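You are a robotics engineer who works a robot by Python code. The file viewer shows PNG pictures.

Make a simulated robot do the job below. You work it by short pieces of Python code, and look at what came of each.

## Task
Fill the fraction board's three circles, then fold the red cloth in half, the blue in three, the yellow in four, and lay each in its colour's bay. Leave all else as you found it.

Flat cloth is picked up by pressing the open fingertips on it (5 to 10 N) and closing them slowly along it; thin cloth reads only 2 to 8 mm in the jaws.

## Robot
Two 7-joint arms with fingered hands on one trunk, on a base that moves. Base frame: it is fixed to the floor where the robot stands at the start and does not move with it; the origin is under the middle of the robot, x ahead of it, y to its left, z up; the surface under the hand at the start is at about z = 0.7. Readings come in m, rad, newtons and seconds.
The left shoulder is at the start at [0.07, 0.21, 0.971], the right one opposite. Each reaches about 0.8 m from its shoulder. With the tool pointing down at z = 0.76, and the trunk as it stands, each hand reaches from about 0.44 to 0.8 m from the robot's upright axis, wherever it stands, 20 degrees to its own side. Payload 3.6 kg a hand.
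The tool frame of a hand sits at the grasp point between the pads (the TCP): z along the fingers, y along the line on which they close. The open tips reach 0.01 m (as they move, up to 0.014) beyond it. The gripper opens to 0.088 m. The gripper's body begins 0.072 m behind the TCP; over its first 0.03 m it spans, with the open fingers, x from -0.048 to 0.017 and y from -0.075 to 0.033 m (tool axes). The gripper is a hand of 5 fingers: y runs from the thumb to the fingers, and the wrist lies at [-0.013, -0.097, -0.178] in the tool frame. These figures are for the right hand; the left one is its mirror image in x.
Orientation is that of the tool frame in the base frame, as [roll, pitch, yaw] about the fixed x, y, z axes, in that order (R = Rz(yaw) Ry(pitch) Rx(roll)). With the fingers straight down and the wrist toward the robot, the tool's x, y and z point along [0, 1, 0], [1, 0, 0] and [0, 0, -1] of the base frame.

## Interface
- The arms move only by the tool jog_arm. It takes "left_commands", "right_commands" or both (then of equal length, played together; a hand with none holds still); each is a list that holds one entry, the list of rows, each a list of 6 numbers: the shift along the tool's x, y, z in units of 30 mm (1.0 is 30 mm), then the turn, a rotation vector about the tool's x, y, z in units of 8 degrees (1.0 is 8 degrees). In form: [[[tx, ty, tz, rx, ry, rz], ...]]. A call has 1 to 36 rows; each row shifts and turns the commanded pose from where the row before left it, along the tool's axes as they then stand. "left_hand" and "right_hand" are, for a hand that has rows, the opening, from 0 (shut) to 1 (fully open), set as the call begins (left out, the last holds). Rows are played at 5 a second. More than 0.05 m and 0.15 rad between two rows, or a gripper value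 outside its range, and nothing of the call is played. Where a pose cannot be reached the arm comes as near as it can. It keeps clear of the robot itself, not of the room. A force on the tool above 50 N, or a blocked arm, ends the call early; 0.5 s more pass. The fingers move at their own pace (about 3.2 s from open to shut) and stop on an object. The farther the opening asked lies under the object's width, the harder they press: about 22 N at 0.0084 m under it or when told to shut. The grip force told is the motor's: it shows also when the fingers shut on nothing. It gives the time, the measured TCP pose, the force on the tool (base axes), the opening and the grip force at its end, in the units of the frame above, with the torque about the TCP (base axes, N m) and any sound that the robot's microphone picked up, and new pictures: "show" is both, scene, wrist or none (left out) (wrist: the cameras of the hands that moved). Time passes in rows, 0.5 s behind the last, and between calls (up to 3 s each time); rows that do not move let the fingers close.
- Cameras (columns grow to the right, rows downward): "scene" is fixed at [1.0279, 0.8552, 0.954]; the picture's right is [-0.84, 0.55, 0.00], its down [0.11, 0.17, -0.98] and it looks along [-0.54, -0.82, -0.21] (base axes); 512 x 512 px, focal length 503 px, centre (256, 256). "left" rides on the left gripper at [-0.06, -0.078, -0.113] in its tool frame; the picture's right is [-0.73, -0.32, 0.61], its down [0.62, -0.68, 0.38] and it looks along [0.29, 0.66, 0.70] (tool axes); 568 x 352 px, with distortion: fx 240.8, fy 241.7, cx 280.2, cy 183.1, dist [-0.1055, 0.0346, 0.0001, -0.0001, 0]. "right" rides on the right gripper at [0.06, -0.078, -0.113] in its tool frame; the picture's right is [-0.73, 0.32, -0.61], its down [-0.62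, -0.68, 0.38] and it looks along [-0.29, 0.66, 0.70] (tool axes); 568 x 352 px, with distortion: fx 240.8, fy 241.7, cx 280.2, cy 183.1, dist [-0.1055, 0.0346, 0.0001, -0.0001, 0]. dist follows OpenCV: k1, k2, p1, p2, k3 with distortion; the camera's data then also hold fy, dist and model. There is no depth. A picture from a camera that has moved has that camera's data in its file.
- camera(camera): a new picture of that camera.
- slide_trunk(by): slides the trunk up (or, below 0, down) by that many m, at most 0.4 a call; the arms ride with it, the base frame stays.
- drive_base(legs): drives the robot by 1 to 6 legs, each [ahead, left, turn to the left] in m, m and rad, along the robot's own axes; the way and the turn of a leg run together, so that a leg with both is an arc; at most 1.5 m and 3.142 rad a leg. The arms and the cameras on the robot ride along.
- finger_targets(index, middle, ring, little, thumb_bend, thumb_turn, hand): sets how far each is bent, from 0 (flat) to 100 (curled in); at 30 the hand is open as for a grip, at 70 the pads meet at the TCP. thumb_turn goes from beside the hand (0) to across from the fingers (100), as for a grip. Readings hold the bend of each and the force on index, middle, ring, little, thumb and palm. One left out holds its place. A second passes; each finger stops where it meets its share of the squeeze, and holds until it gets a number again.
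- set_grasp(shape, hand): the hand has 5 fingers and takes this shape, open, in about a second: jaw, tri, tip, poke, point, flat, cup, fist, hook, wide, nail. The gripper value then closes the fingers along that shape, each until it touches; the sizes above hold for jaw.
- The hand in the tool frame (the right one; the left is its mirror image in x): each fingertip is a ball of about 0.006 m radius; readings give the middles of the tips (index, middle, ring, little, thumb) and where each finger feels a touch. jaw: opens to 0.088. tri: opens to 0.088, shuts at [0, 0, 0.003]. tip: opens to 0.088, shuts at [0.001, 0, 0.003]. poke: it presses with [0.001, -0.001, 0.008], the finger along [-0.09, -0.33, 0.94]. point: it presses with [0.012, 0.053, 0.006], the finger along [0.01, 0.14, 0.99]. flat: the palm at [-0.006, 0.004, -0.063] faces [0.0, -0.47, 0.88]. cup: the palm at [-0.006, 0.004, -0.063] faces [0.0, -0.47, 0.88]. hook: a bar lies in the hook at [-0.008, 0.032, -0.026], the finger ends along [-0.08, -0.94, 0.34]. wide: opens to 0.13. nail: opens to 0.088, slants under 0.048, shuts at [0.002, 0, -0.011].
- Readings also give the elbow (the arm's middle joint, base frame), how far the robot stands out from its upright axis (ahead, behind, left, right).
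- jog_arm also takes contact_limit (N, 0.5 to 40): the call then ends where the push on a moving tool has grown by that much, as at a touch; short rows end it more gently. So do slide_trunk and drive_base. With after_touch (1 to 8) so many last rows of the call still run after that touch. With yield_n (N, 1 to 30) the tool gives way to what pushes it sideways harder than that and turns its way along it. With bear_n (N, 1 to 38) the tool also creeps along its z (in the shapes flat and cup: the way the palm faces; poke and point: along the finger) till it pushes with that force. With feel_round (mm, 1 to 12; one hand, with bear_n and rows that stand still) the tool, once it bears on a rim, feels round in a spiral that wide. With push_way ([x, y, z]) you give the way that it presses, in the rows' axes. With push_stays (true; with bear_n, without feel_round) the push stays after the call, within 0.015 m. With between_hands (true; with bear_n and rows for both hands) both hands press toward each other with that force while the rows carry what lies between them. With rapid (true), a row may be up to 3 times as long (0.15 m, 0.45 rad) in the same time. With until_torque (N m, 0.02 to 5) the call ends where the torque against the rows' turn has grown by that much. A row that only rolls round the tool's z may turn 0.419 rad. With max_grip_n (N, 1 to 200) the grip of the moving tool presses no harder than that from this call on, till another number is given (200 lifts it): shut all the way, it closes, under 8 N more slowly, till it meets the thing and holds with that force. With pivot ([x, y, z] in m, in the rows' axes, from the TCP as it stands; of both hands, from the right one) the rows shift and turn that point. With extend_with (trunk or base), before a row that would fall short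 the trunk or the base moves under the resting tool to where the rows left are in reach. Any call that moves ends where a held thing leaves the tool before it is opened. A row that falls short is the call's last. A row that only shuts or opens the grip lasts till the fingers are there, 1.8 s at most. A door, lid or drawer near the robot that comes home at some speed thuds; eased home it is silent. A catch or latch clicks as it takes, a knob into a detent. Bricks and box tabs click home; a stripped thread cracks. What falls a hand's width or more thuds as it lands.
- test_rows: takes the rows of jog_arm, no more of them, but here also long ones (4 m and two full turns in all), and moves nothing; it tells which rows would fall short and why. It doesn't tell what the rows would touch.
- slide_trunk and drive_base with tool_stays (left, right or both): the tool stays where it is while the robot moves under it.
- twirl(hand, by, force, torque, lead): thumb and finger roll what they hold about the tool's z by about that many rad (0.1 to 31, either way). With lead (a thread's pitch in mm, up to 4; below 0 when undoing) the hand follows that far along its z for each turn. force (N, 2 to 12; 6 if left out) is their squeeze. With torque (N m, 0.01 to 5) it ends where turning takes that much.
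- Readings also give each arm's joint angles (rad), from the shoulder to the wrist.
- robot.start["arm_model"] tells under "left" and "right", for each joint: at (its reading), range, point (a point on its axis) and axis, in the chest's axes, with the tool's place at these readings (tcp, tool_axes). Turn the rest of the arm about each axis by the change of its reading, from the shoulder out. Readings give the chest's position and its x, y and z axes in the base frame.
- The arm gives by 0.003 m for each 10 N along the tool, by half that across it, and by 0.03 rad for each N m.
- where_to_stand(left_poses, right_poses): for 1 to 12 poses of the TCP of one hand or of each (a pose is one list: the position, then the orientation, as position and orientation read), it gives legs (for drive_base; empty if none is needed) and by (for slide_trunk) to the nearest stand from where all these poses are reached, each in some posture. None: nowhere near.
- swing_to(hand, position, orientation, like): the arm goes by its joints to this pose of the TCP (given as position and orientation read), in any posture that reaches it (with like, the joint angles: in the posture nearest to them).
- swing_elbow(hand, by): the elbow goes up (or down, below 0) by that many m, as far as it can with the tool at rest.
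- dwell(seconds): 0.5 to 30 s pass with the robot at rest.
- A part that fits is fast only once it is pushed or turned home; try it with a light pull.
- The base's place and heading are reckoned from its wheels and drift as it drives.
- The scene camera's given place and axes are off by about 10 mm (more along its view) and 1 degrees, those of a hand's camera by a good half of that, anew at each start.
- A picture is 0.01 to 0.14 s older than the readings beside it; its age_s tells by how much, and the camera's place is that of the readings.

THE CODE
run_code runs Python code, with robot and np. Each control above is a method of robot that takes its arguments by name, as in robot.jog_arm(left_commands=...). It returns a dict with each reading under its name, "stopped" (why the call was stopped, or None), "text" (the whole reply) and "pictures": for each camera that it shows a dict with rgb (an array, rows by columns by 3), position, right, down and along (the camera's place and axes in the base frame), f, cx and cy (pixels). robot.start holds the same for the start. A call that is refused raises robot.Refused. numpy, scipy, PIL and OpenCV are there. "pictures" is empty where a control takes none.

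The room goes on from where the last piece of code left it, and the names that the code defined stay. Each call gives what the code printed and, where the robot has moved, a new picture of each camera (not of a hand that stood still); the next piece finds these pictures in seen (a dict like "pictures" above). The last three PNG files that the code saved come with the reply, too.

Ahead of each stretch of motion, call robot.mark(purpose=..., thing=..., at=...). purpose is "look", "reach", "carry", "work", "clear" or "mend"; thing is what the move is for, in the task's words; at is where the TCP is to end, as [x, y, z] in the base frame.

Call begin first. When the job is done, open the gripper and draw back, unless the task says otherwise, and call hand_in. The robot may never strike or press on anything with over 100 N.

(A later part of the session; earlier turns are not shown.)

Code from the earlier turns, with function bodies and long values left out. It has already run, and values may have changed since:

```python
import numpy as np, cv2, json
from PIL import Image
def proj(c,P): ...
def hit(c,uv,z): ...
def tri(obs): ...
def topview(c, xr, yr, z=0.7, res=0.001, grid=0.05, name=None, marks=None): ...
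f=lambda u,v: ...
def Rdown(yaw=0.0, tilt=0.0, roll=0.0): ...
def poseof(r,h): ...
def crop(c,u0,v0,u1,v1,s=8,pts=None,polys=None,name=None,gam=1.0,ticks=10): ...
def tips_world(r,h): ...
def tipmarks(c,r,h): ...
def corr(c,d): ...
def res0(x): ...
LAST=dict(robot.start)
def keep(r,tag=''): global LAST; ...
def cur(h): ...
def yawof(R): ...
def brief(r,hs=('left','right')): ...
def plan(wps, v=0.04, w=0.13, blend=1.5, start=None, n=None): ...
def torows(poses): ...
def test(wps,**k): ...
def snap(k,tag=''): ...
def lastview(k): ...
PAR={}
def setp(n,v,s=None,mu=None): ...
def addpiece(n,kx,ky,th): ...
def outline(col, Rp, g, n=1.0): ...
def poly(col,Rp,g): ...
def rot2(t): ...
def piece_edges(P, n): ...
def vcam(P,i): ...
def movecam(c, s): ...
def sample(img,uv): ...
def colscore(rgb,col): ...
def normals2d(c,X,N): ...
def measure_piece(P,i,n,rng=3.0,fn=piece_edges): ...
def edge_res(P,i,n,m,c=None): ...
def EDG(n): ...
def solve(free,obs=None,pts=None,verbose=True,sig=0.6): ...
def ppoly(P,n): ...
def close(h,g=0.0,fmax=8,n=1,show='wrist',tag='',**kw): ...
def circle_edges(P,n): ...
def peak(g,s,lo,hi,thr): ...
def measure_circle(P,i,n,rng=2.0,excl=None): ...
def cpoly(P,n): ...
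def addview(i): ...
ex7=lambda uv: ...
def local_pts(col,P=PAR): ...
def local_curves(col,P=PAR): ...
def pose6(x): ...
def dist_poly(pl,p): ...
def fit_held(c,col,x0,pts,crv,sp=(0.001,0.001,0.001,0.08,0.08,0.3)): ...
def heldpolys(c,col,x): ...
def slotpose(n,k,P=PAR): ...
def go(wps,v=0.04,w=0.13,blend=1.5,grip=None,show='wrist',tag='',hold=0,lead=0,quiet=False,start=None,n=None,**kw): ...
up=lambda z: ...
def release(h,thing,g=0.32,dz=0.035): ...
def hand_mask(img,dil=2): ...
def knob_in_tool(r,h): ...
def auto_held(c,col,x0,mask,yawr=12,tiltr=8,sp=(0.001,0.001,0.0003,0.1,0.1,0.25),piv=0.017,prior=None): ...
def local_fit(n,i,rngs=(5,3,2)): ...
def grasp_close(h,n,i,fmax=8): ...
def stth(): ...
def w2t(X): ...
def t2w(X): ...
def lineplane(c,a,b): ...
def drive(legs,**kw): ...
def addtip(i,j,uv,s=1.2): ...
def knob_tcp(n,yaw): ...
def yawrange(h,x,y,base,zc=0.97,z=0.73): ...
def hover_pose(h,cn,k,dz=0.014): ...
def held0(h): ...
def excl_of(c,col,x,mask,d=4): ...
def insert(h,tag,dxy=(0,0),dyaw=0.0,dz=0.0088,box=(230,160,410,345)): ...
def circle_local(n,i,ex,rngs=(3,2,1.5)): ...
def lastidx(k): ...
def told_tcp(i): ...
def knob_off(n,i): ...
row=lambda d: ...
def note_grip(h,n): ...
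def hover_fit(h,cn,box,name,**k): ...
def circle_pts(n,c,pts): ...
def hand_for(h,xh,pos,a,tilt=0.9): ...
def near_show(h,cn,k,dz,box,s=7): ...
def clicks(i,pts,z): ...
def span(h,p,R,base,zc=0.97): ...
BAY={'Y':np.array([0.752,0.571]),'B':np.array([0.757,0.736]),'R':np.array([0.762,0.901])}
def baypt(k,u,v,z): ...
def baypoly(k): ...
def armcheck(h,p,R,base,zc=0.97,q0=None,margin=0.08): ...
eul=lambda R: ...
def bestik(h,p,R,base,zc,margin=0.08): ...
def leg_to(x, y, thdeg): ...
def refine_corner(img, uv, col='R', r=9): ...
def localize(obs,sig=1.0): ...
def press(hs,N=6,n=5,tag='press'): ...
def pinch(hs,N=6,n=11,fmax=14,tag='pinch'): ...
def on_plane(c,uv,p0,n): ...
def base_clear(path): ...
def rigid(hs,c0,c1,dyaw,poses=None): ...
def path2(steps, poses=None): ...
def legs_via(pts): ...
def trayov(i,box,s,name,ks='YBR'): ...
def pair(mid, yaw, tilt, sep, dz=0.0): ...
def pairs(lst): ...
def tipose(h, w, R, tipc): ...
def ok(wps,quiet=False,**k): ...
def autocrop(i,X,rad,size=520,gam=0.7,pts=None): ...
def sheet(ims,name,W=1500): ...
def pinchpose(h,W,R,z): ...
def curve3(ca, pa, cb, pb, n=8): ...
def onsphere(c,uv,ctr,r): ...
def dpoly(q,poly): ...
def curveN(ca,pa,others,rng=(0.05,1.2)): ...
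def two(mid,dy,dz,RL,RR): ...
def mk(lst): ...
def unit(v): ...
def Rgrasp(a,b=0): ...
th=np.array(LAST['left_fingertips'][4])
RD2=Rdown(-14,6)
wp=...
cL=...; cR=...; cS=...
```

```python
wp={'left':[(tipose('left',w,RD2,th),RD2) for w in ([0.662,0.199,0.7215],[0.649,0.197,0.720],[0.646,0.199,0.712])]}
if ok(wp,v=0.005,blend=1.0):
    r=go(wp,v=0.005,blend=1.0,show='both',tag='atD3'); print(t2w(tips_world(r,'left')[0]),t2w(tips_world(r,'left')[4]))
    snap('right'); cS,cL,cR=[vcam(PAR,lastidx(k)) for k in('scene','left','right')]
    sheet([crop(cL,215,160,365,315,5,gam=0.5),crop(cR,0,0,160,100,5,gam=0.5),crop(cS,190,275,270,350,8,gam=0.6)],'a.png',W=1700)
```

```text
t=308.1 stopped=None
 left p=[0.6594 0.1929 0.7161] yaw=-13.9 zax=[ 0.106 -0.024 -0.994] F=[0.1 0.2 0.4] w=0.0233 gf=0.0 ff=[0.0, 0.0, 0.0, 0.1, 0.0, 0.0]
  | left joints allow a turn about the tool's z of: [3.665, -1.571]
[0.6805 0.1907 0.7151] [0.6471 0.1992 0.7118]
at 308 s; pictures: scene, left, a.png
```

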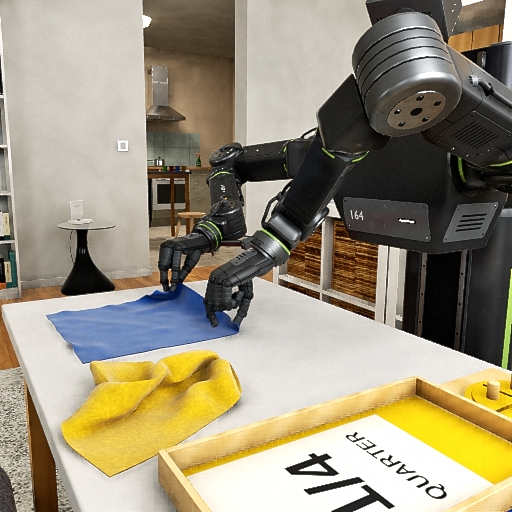

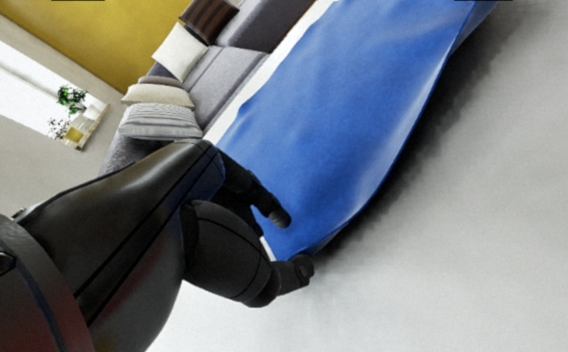

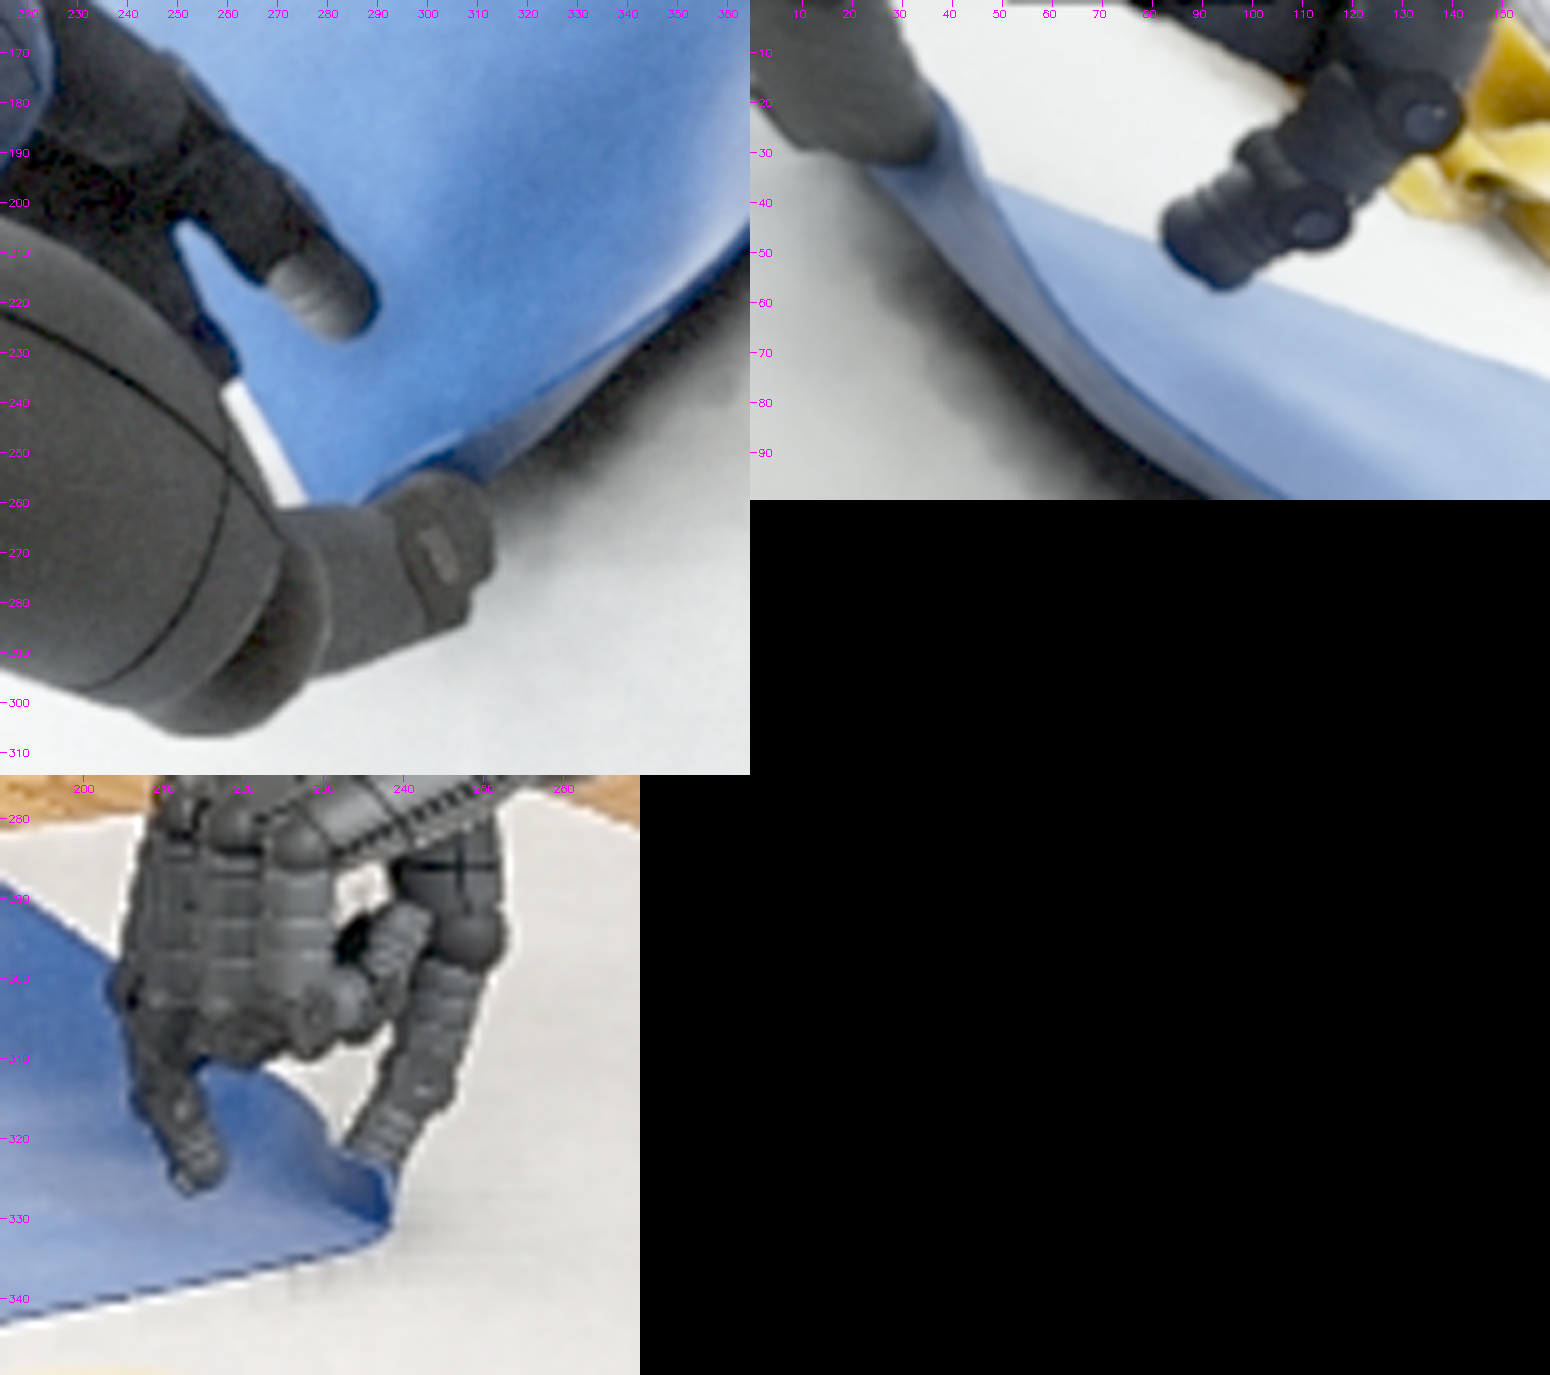

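```python
RD3=Rdown(-12,2); thc=np.array([0.0,-0.005,0.003])
wp={'left':[(tipose('left',[0.650,0.199,0.7095],RD3,thc),RD3)]}
r=go(wp,v=0.003,blend=1.0,hold=4,grip={'left':0.0},max_grip_n=8,show='both',tag='nipD3'); print(r['left_fingertips'][0],r['left_fingertips'][4],t2w(tips_world(r,'left')[0]),t2w(tips_world(r,'left')[4]))
snap('right'); cS,cL,cR=[vcam(PAR,lastidx(k)) for k in('scene','left','right')]
sheet([crop(cL,215,160,365,315,5,gam=0.5),crop(cR,0,0,160,100,5,gam=0.5),crop(cS,190,275,270,350,8,gam=0.6)],'a.png',W=1700)
```

```text
t=310.6 stopped=None
 left p=[0.6502 0.1959 0.7126] yaw=-12.0 zax=[ 0.031 -0.007 -1.   ] F=[ 0.8 -0.3 -0.2] w=0.0000 gf=7.8 ff=[0.0, 0.1, 0.1, 0.0, 0.0, 0.0]
  | left joints allow a turn about the tool's z of: [3.491, -1.745]
[-0.0009, 0.0028, 0.0029] [0.0025, -0.0043, 0.0032] [0.6574 0.1966 0.7098] [0.6511 0.2014 0.7093]
at 311 s; pictures: scene, left, a.png
```

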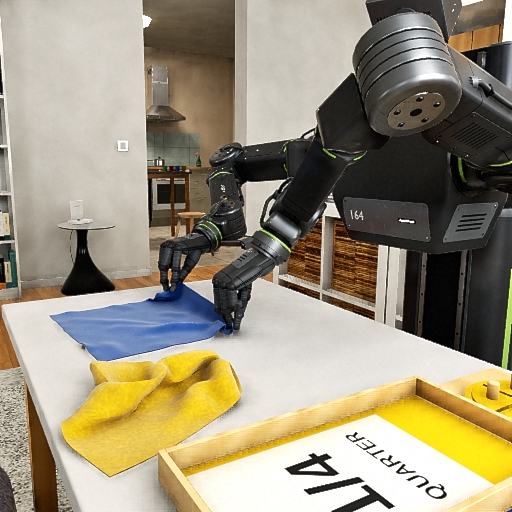

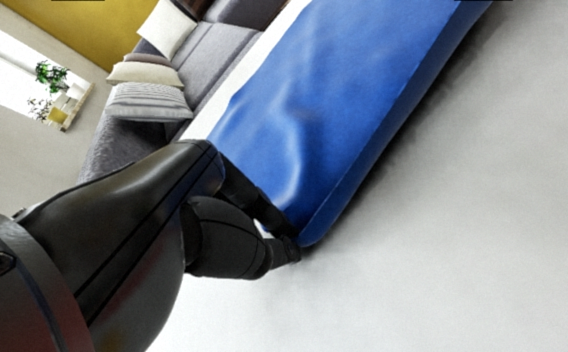

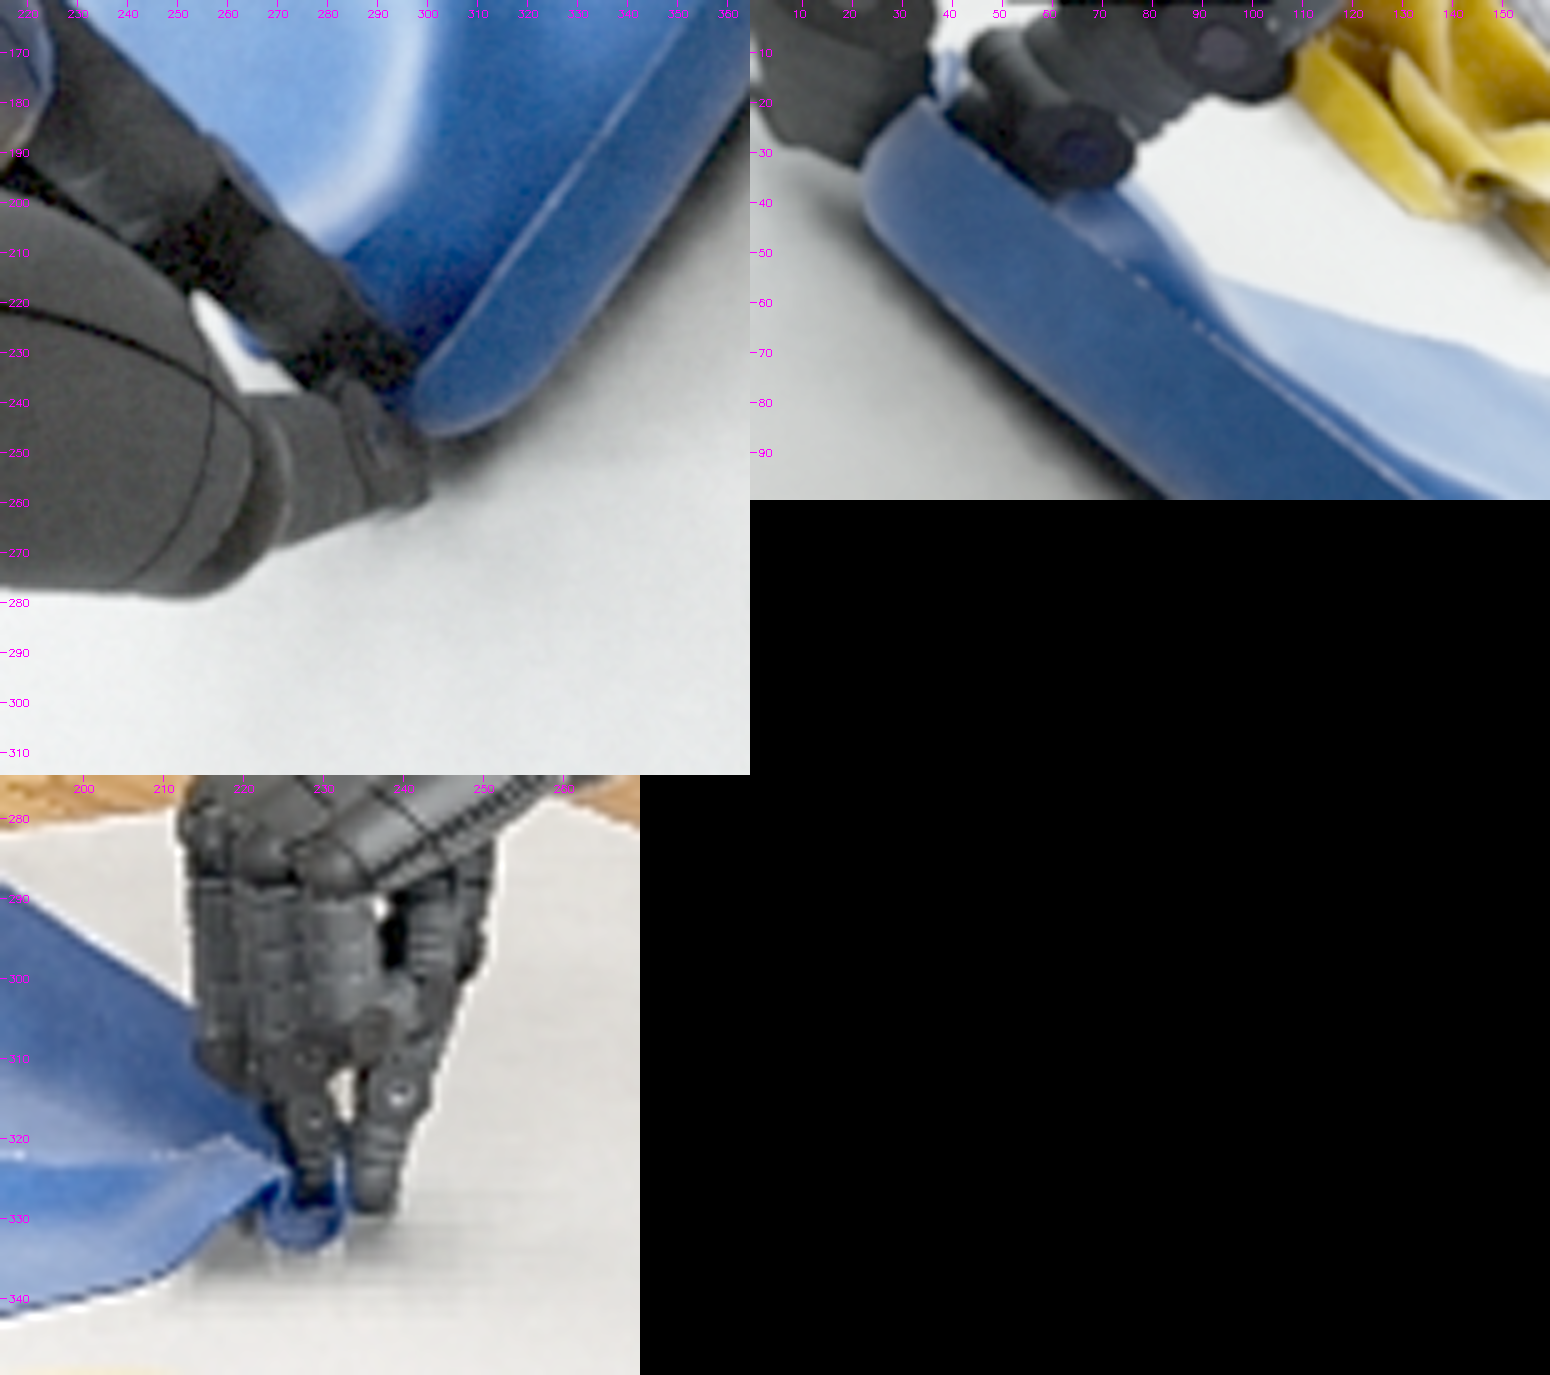

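```python
def sheetpose(mid,yaw,tilt=5,sep=0.187,dz=0.0,yl=-10,yr=12,world=False):
    # mid: midpoint of the two TCPs (world); yaw: sheet normal (deg, world)
    y0=yaw-(0 if world else np.degrees(stth())); e=Rdown(y0)[:,0]; m=np.array(mid,float) if world else w2t(mid)
    return {'left':(m+e*sep/2+up(dz/2),Rdown(y0+yl,tilt,-4)),'right':(m-e*sep/2-up(dz/2),Rdown(y0+yr,tilt,0))}
def sheets(lst,**k):
    q=[sheetpose(*a,**k) for a in lst]; return {h:[a[h] for a in q] for h in('left','right')}
BS=(0.315,0.32,56)
print(base_clear([(0.238,0.23,0.4),BS]), base_clear([(0.238,0.23,0.4),(0.26,0.28,25),BS]))
for m,t in (([0.745,0.68,1.0],10),([0.745,0.70,0.95],8),([0.745,0.82,0.845],5),([0.745,0.70,0.785],5),([0.745,0.78,0.742],-5)):
    q=sheetpose(m,88.3,t,world=True)
    print(m,[(h,round(bestik(h,*q[h],BS,0.97)[1],4),span(h,*q[h],BS)[0],bestik(h,*q[h],BS,0.97)[2][3].round(2).tolist()) for h in q])
```

```text
(np.float64(0.038), np.float64(0.05)) (np.float64(0.037), np.float64(0.05))
[0.745, 0.68, 1.0] [('left', np.float64(0.0), np.float64(0.466), [0.32, 0.61, 1.22]), ('right', np.float64(0.0002), np.float64(0.492), [0.82, 0.28, 1.08])]
[0.745, 0.7, 0.95] [('left', np.float64(0.0), np.float64(0.455), [0.33, 0.65, 1.19]), ('right', np.float64(0.0001), np.float64(0.492), [0.82, 0.3, 1.06])]
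[0.745, 0.82, 0.845] [('left', np.float64(0.0), np.float64(0.481), [0.32, 0.75, 1.07]), ('right', np.float64(0.0002), np.float64(0.566), [0.78, 0.43, 1.01])]
[0.745, 0.7, 0.785] [('left', np.float64(0.0), np.float64(0.437), [0.37, 0.71, 1.09]), ('right', np.float64(0.0001), np.float64(0.475), [0.83, 0.3, 1.01])]
[0.745, 0.78, 0.742] [('left', np.float64(0.0), np.float64(0.482), [0.33, 0.76, 1.01]), ('right', np.float64(0.0001), np.float64(0.555), [0.79, 0.42, 0.98])]
at 311 s; pictures: none, as the robot has not moved
```

```python
wp=sheets([([0.685,0.102,0.775],3,12,0.186),([0.765,0.095,0.88],12,10,0.186),([0.79,0.087,1.0],32.7,10,0.187)])
robot.mark(purpose='carry',thing='blue cloth',at=list(wp['right'][-1][0]))
if ok(wp,v=0.016):
    r=go(wp,v=[0.012,0.018,0.018],hold=1,show='both',tag='hang5'); print(r['left_fingertips'][0],r['left_fingertips'][4],r['right_fingertips'])
    cS,cL,cR=[vcam(PAR,lastidx(k)) for k in('scene','left','right')]
    crop(cS,60,95,215,320,4,gam=0.6,name='a.png')
```

```text
t=315.8 stopped=None
 left p=[0.7355 0.1636 0.9995] yaw=21.8 zax=[ 0.184 -0.001 -0.983] F=[ 1.  -0.1 -0.4] w=0.0000 gf=8.3 ff=[0.0, 0.1, 0.0, 0.1, 0.0, 0.0]
 right p=[0.8353 0.0062 0.9997] yaw=44.5 zax=[ 0.123  0.127 -0.984] F=[-0.5  0.7 -0.9] w=0.0000 gf=9.9 ff=[0.0, 0.0, 0.0, 0.0, 0.1, 0.1]
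  | left joints allow a turn about the tool's z of: [2.443, -0.349]
  | right joints allow a turn about the tool's z of: [1.92, -0.524]
[-0.0017, 0.0022, 0.0032] [0.0025, -0.0043, 0.0032] [[0.0087, 0.0003, 0.0026], [-0.0082, 0.0001, 0.0048], [-0.0208, -0.0032, -0.0545], [-0.0313, -0.0055, -0.0588], [0.0, -0.0057, 0.0041]]
at 316 s; pictures: scene, right, left, a.png
```

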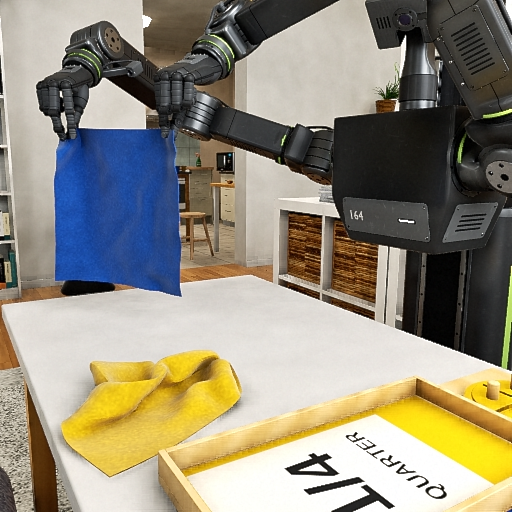

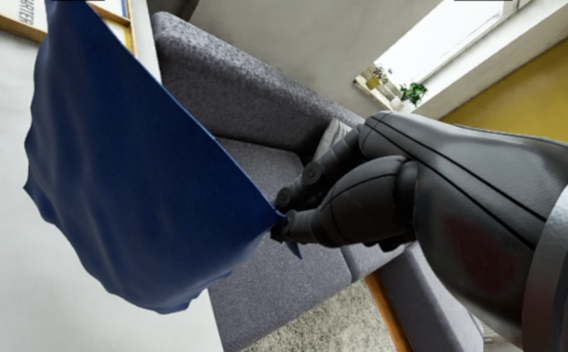

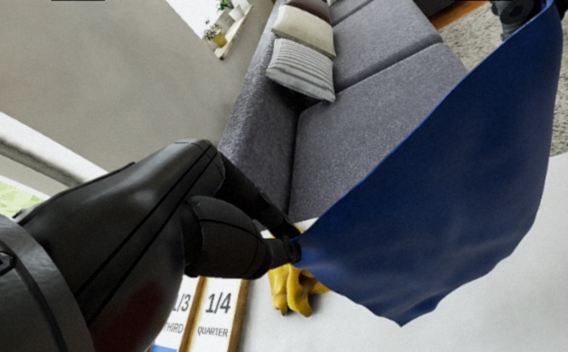

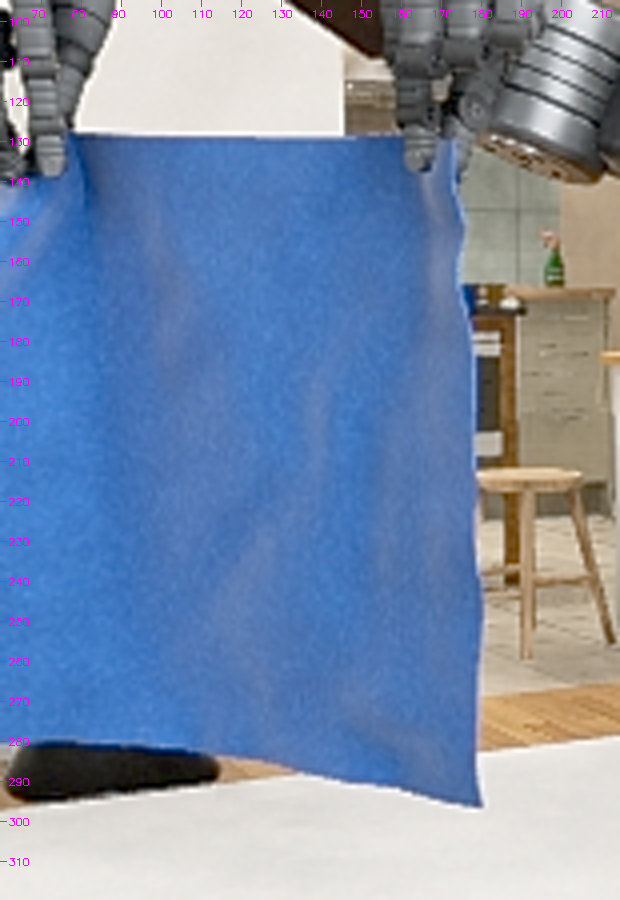

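```python
bl=tri([(cS,(180,296)),(cL,(402,326)),(cR,(24,187))]); br=tri([(cS,(55,280)),(cR,(187,307))]); print(bl,br)
mid=t2w((cur('left')[0]+cur('right')[0])/2); Rm=Rdown(32.7)
for n,X in (('BL',bl[0]),('BR',br[0])): print(n,'left,fwd,down',(X-mid)@Rm)
print(curveN(cS,[(160,291),(140,288),(120,283.5),(100,281.5),(75,280)],[(cR,[(24,187),(45,221),(62,232),(80,262),(95,277),(125,299),(163,314),(187,307)])],(0.7,1.0))[:,:3].__sub__(mid)@Rm)
robot.mark(purpose='carry',thing='blue cloth',at=[0.838,0.68,1.0])
r=drive(legs_via([BS]))
print(t2w(cur('left')[0]),t2w(cur('right')[0]))
for k in('left','right'): snap(k)
sheet([vcam(PAR,lastidx(k))['rgb'] for k in('left','right')],'a.png')
```

```text
(array([0.7265, 0.1672, 0.7593]), [array([ 1.3, -0.6]), array([-1.6, -0.8]), array([1.3, 2.3])]) (array([ 0.8719, -0.0085,  0.7655]), [array([-1. , -0.3]), array([-1.3,  0.1])])
BL left,fwd,down [ 0.1015 -0.0105  0.2403]
BR left,fwd,down [-0.1249  0.0169  0.2341]
[[ 0.0573 -0.0188  0.2404]
 [ 0.0186 -0.0199  0.2402]
 [-0.0247 -0.0247  0.2386]
 [-0.0626 -0.0207  0.2384]
 [-0.1033 -0.007   0.2373]]
t=318.8 stopped=None
 left p=[0.6532 0.6867 0.9999] yaw=76.6 zax=[ 0.108  0.15  -0.983] F=[0.5 0.5 0.5] w=0.0000 gf=8.1 ff=[0.1, 0.0, 0.1, 0.0, 0.0, 0.1]
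 right p=[0.8394 0.6776 1.0005] yaw=99.4 zax=[-0.026  0.174 -0.984] F=[-1.1  0.3 -0.1] w=0.0000 gf=10.6 ff=[0.1, 0.1, 0.0, 0.0, 0.1, 0.1]
[0.3149, 0.3108, 0.958] stands out [0.64, 0.27, 0.27, 0.5]
[0.6565 0.6889 0.9999] [0.8427 0.6803 1.0005]
at 319 s; pictures: scene, right, left, a.png
```

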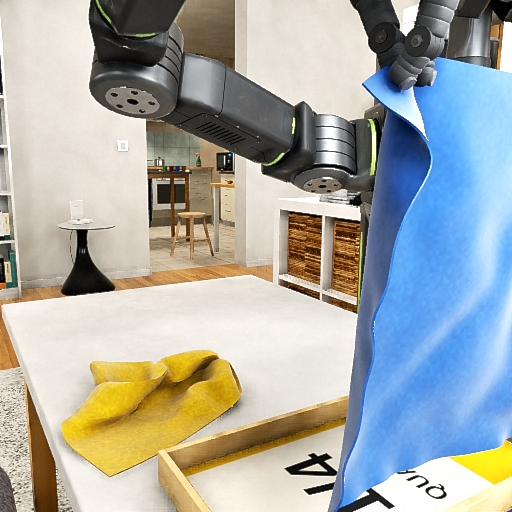

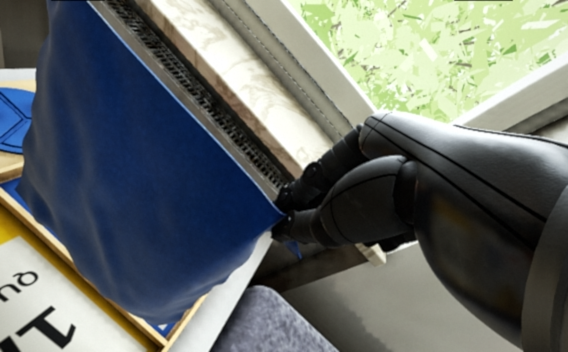

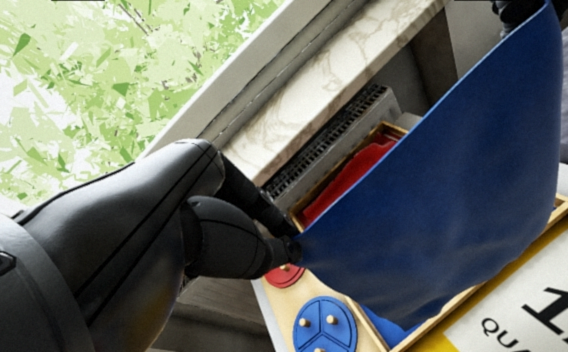

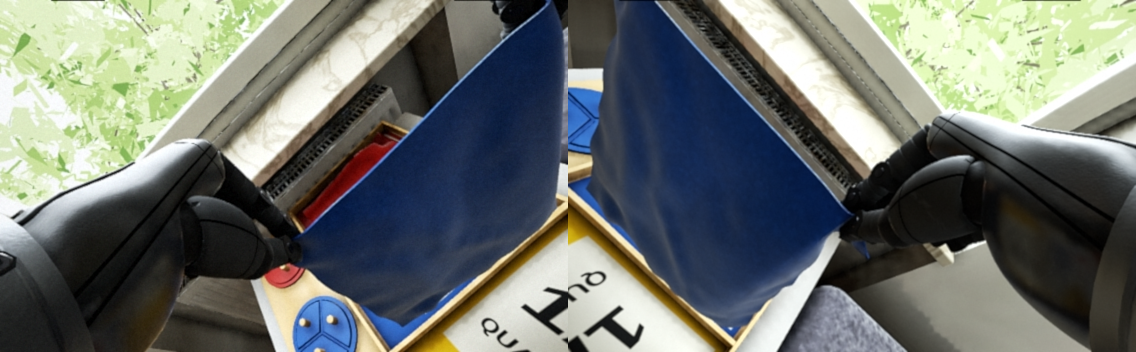

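```python
iL,iR,iS=lastidx('left'),lastidx('right'),lastidx('scene')
cS,cL,cR=[vcam(PAR,i) for i in(iS,iL,iR)]
# tray landmarks: divider centre-line ends at the inner faces of the end walls
LM={'YB near':baypt('B',-0.143,-0.0825,0.7295),'YB far':baypt('B',0.143,-0.0825,0.7295),'R far-left':baypt('R',0.143,0.0795,0.7295),'R near-left':baypt('R',-0.143,0.0795,0.7295)}
for n,X in LM.items(): print(n,X,proj(cL,X),proj(cR,X))
P=np.array(list(LM.values()))
sheet([crop(cL,340,290,440,352,7,pts=proj(cL,P),gam=0.7),crop(cL,520,165,568,230,7,pts=proj(cL,P),gam=0.7),crop(cL,280,110,420,240,4,pts=proj(cL,P),gam=0.7),crop(cR,130,300,210,352,7,pts=proj(cR,P),gam=0.7),crop(cR,0,150,60,215,7,pts=proj(cR,P),gam=0.7),crop(cS,370,20,460,110,5,pts=[proj(cS,t2w(t)) for t in tips_world(LAST,'right')[[0,1,4]]],gam=0.6)],'a.png',W=1650)
```

```text
YB near [0.6126 0.6688 0.7295] [392.3132 355.218 ] [-17.0356 182.862 ]
YB far [0.8985 0.6603 0.7295] [573.549  201.4681] [167.5003 348.0651]
R far-left [0.9083 0.9872 0.7295] [382.8661 122.2072] [267.9039 207.7431]
R near-left [0.6224 0.9957 0.7295] [291.2472 210.7884] [180.1798 113.4981]
at 319 s; pictures: a.png
```

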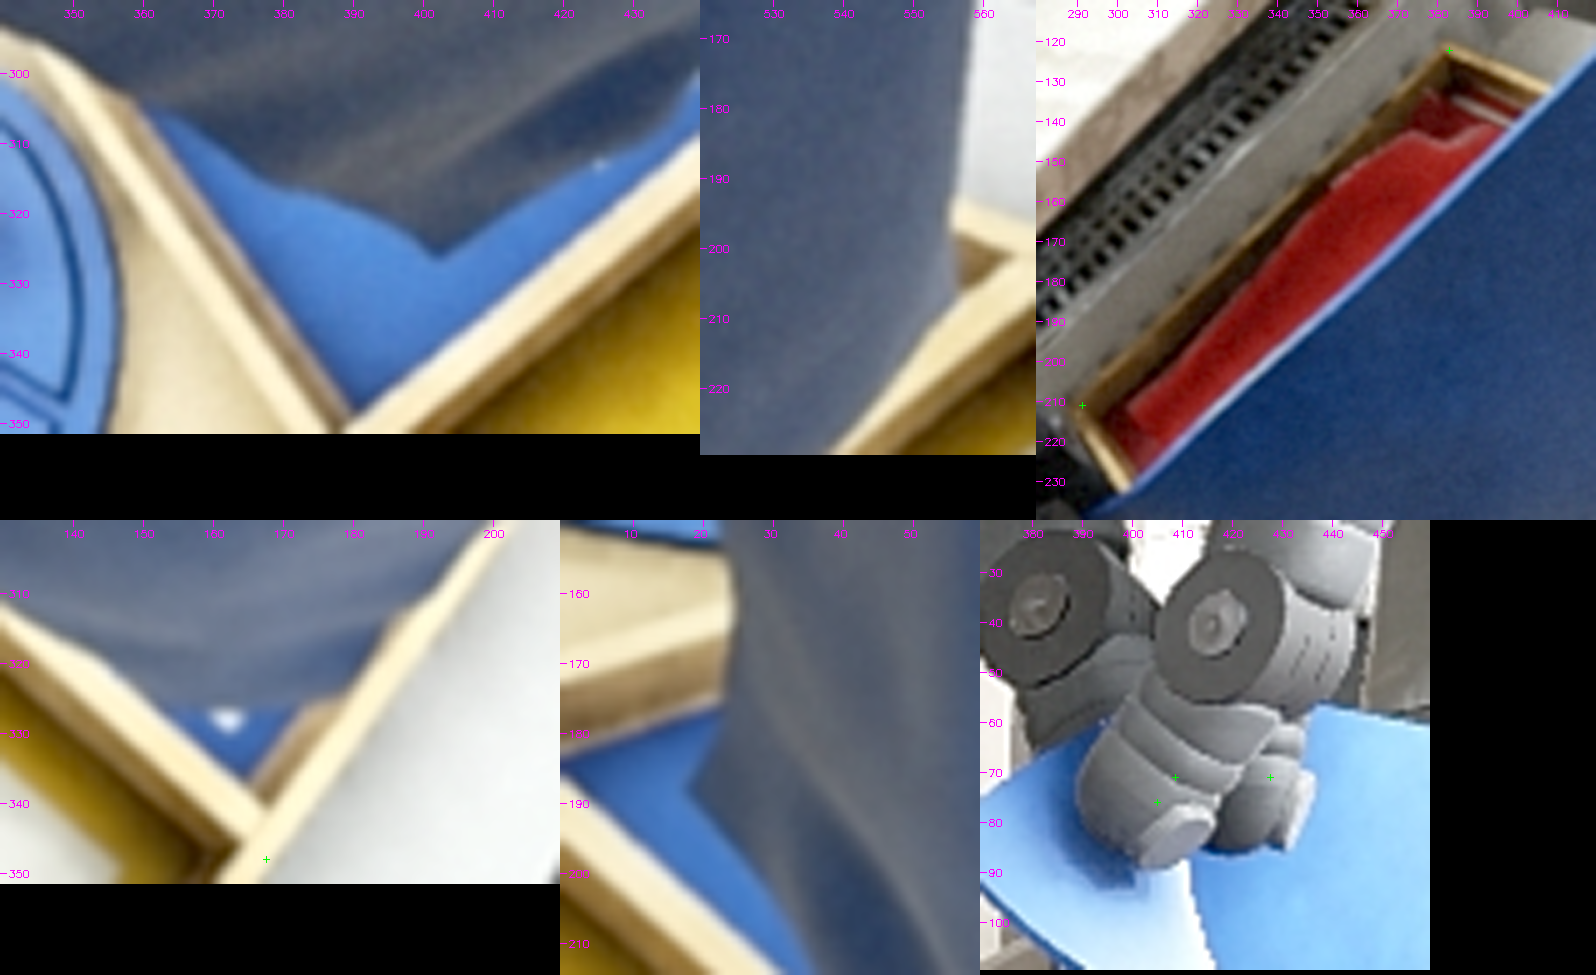

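```python
localize([(iR,LM['YB far'],np.array([166.5,343.7])),(iL,LM['YB near'],np.array([391,353.5])),(iL,LM['R far-left'],np.array([383,123.5])),(iL,baypt('B',0.143,-0.0795,0.7295),np.array([564,201.5])),(iL,LM['R near-left'],np.array([291.5,211]))],sig=1.5)
print(t2w(cur('left')[0]),t2w(cur('right')[0]),np.degrees(stth()))
def bp(u,v,z,k='B'): return baypt(k,u,v,z)
print(bp(0,0,0.707), bp(-0.0135,-0.04,0.9))
```

```text
st6 [ 0.0067 -0.0008  0.004 ] res [ 0.4  0.8 -1.2  0.6 -1.1 -0.6  0.6 -0.6 -1.  -0.1  0.1 -0.1  0.1]
[0.6592 0.6861 0.9999] [0.8454 0.6778 1.0005] 0.22688226573408235
[0.758 0.747 0.707] [0.7433 0.7074 0.9   ]
at 319 s; pictures: none, as the robot has not moved
```

```python
BYAW=88.3; ZF=0.708
def zf(v,h,tilt=0,u=-0.014,dyaw=0,dz=0.0,k='B'): return (bp(u,v,ZF+h,k),BYAW+dyaw,tilt,0.187,dz,-10,8)
wp=sheets([zf(-0.042,0.247,4),zf(-0.002,0.226,2),zf(0.075,0.135,0)])
robot.mark(purpose='work',thing='blue cloth',at=list(wp['right'][-1][0]))
if ok({h:wp[h]+sheets([zf(0.015,0.105),zf(-0.05,0.075),zf(0.03,0.035,-8)])[h] for h in wp},v=0.012):
    r=go(wp,v=[0.012,0.008,0.010],show='both',tag='Z1')
    def baytop(name='a.png',z=0.709,k='B',gam=0.7):
        y=BAY[k][1]; ims=[topview(vcam(PAR,lastidx(c)),(0.59,0.93),(y-0.12,y+0.12),z=z,res=0.0005,grid=0.02,marks=[baypoly(k)]) for c in('left','right')]
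        Image.fromarray((255*(np.hstack(ims)/255)**gam).astype(np.uint8)).save(name)
    baytop()
```

```text
t=324.4 stopped=None
 left p=[0.647  0.8266 0.8425] yaw=78.1 zax=[ 0.065 -0.01  -0.998] F=[0.4 0.4 0. ] w=0.0000 gf=7.8 ff=[0.0, 0.0, 0.1, 0.0, 0.0, 0.1]
 right p=[0.8349 0.8208 0.843 ] yaw=96.2 zax=[ 0.003  0.001 -1.   ] F=[-0.6 -0.9 -0.3] w=0.0000 gf=10.1 ff=[0.0, 0.0, 0.0, 0.1, 0.0, 0.0]
  | left joints allow a turn about the tool's z of: [2.269, -0.698]
  | right joints allow a turn about the tool's z of: [1.745, -0.175]
at 324 s; pictures: scene, right, left, a.png
```

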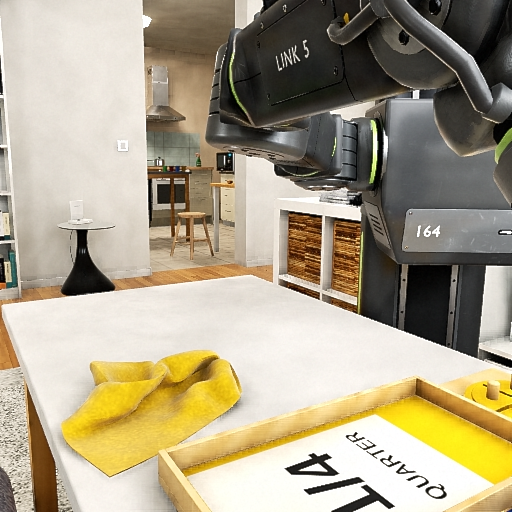

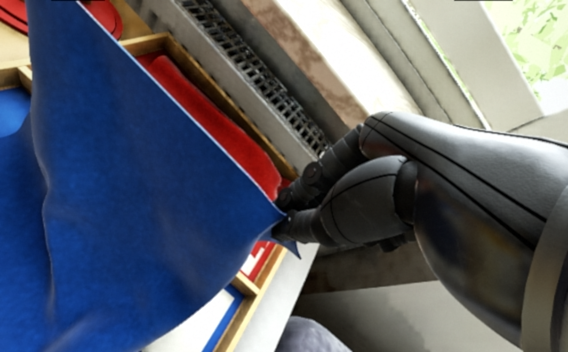

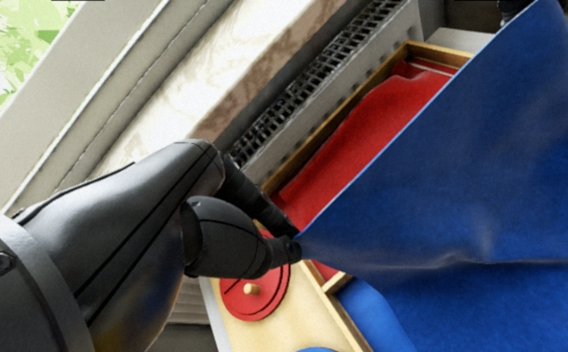

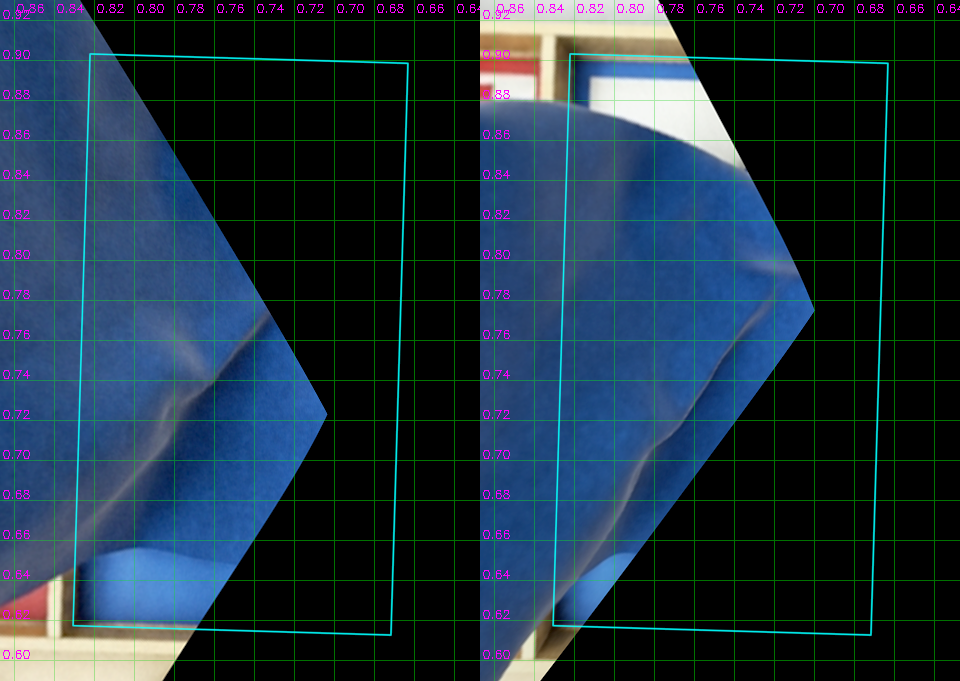

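```python
cL,cR=[vcam(PAR,lastidx(k)) for k in('left','right')]
crop(cL,280,120,568,352,4,gam=0.45,name='a.png',ticks=20); crop(cR,0,60,310,352,3,gam=0.45,name='b.png',ticks=20);
```

```text
at 324 s; pictures: a.png, b.png
```

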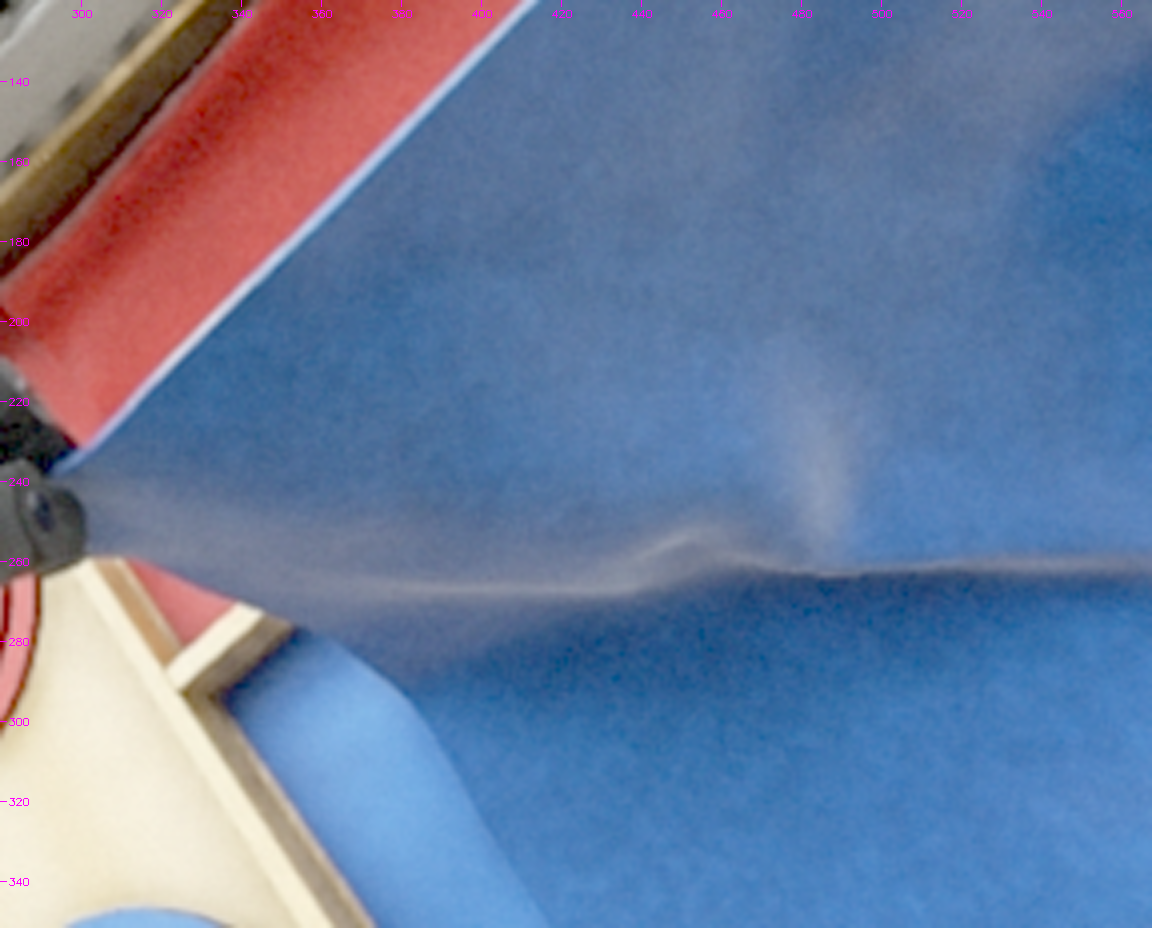

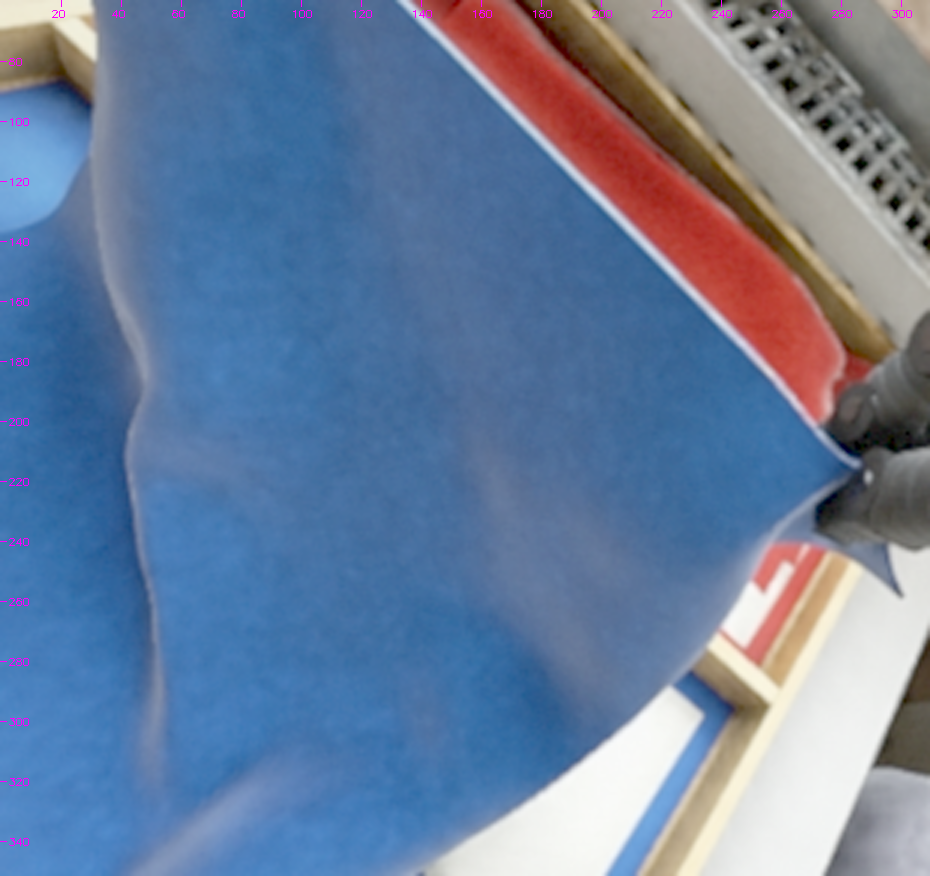

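```python
def zf(v,h,tilt=0,u=-0.014,dyaw=0,dz=0.0,k='B',yr=2): return (bp(u,v,ZF+h,k),BYAW+dyaw,tilt,0.187,dz,-10,yr)
wp=sheets([zf(0.055,0.20,2),zf(0.048,0.27,4)])
robot.mark(purpose='mend',thing='blue cloth',at=list(wp['right'][-1][0]))
full=sheets([zf(0.055,0.20,2),zf(0.048,0.27,4),zf(0.048,0.24,4),zf(0.025,0.218,4),zf(-0.075,0.135,0),zf(0.045,0.075,-8),zf(-0.03,0.035,20)])
if ok(full,v=0.016):
    r=go(wp,v=0.015,hold=2,show='both',tag='Z0')
```

```text
t=327.1 stopped=None
 left p=[0.6467 0.7991 0.9783] yaw=77.7 zax=[ 0.083  0.048 -0.995] F=[ 0.5  0.1 -0.4] w=0.0000 gf=8.0 ff=[0.1, 0.0, 0.0, 0.1, 0.0, 0.1]
 right p=[0.8331 0.7922 0.9779] yaw=90.0 zax=[ 0.002  0.068 -0.998] F=[-1.   0.3 -0.8] w=0.0000 gf=9.7 ff=[0.0, 0.1, 0.0, 0.1, 0.0, 0.1]
  | left joints allow a turn about the tool's z of: [2.094, -0.524]
  | right joints allow a turn about the tool's z of: [1.571, -0.349]
at 327 s; pictures: scene, right, left
```

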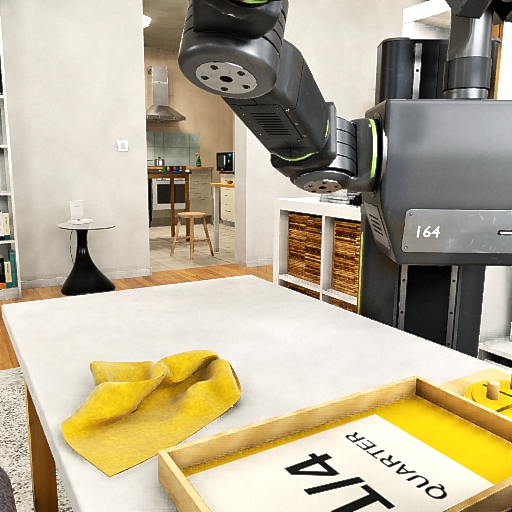

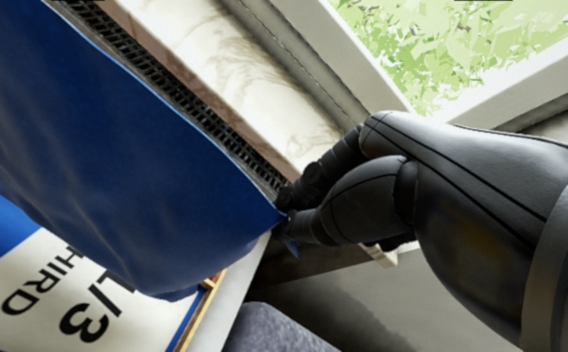

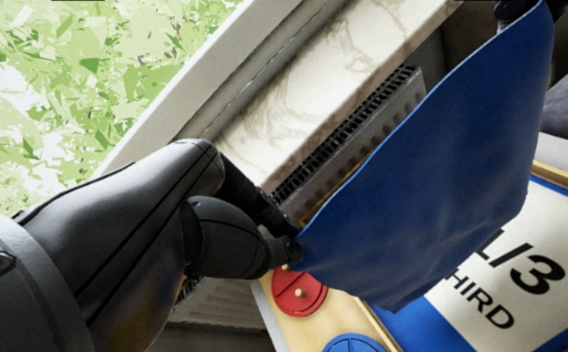

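```python
def zf(v,h,tilt=0,u=-0.014,dyaw=0,dz=0.0,k='B',yr=4): return (bp(u,v,ZF+h,k),BYAW+dyaw,tilt,0.188,dz,-10,yr)
wp=sheets([zf(0.052,0.243,4),zf(0.02,0.22,4),zf(-0.078,0.132,2)])
robot.mark(purpose='work',thing='blue cloth',at=list(wp['right'][-1][0]))
if ok(wp,v=0.01):
    r=go(wp,v=[0.010,0.008,0.010],show='both',tag='Z1'); baytop()
```

```text
t=332.4 stopped=None
 left p=[0.6417 0.6734 0.8393] yaw=77.8 zax=[ 0.079  0.022 -0.997] F=[0.4 1.  0.1] w=0.0000 gf=8.2 ff=[0.0, 0.0, 0.0, 0.0, 0.1, 0.0]
 right p=[0.8298 0.6664 0.8395] yaw=92.0 zax=[-0.004  0.041 -0.999] F=[-1.3  0.2 -0.6] w=0.0000 gf=9.9 ff=[0.0, 0.0, 0.0, 0.0, 0.1, 0.0]
  | left joints allow a turn about the tool's z of: [1.396, -0.524]
  | right joints allow a turn about the tool's z of: [2.094, -1.047]
at 332 s; pictures: scene, right, left, a.png
```

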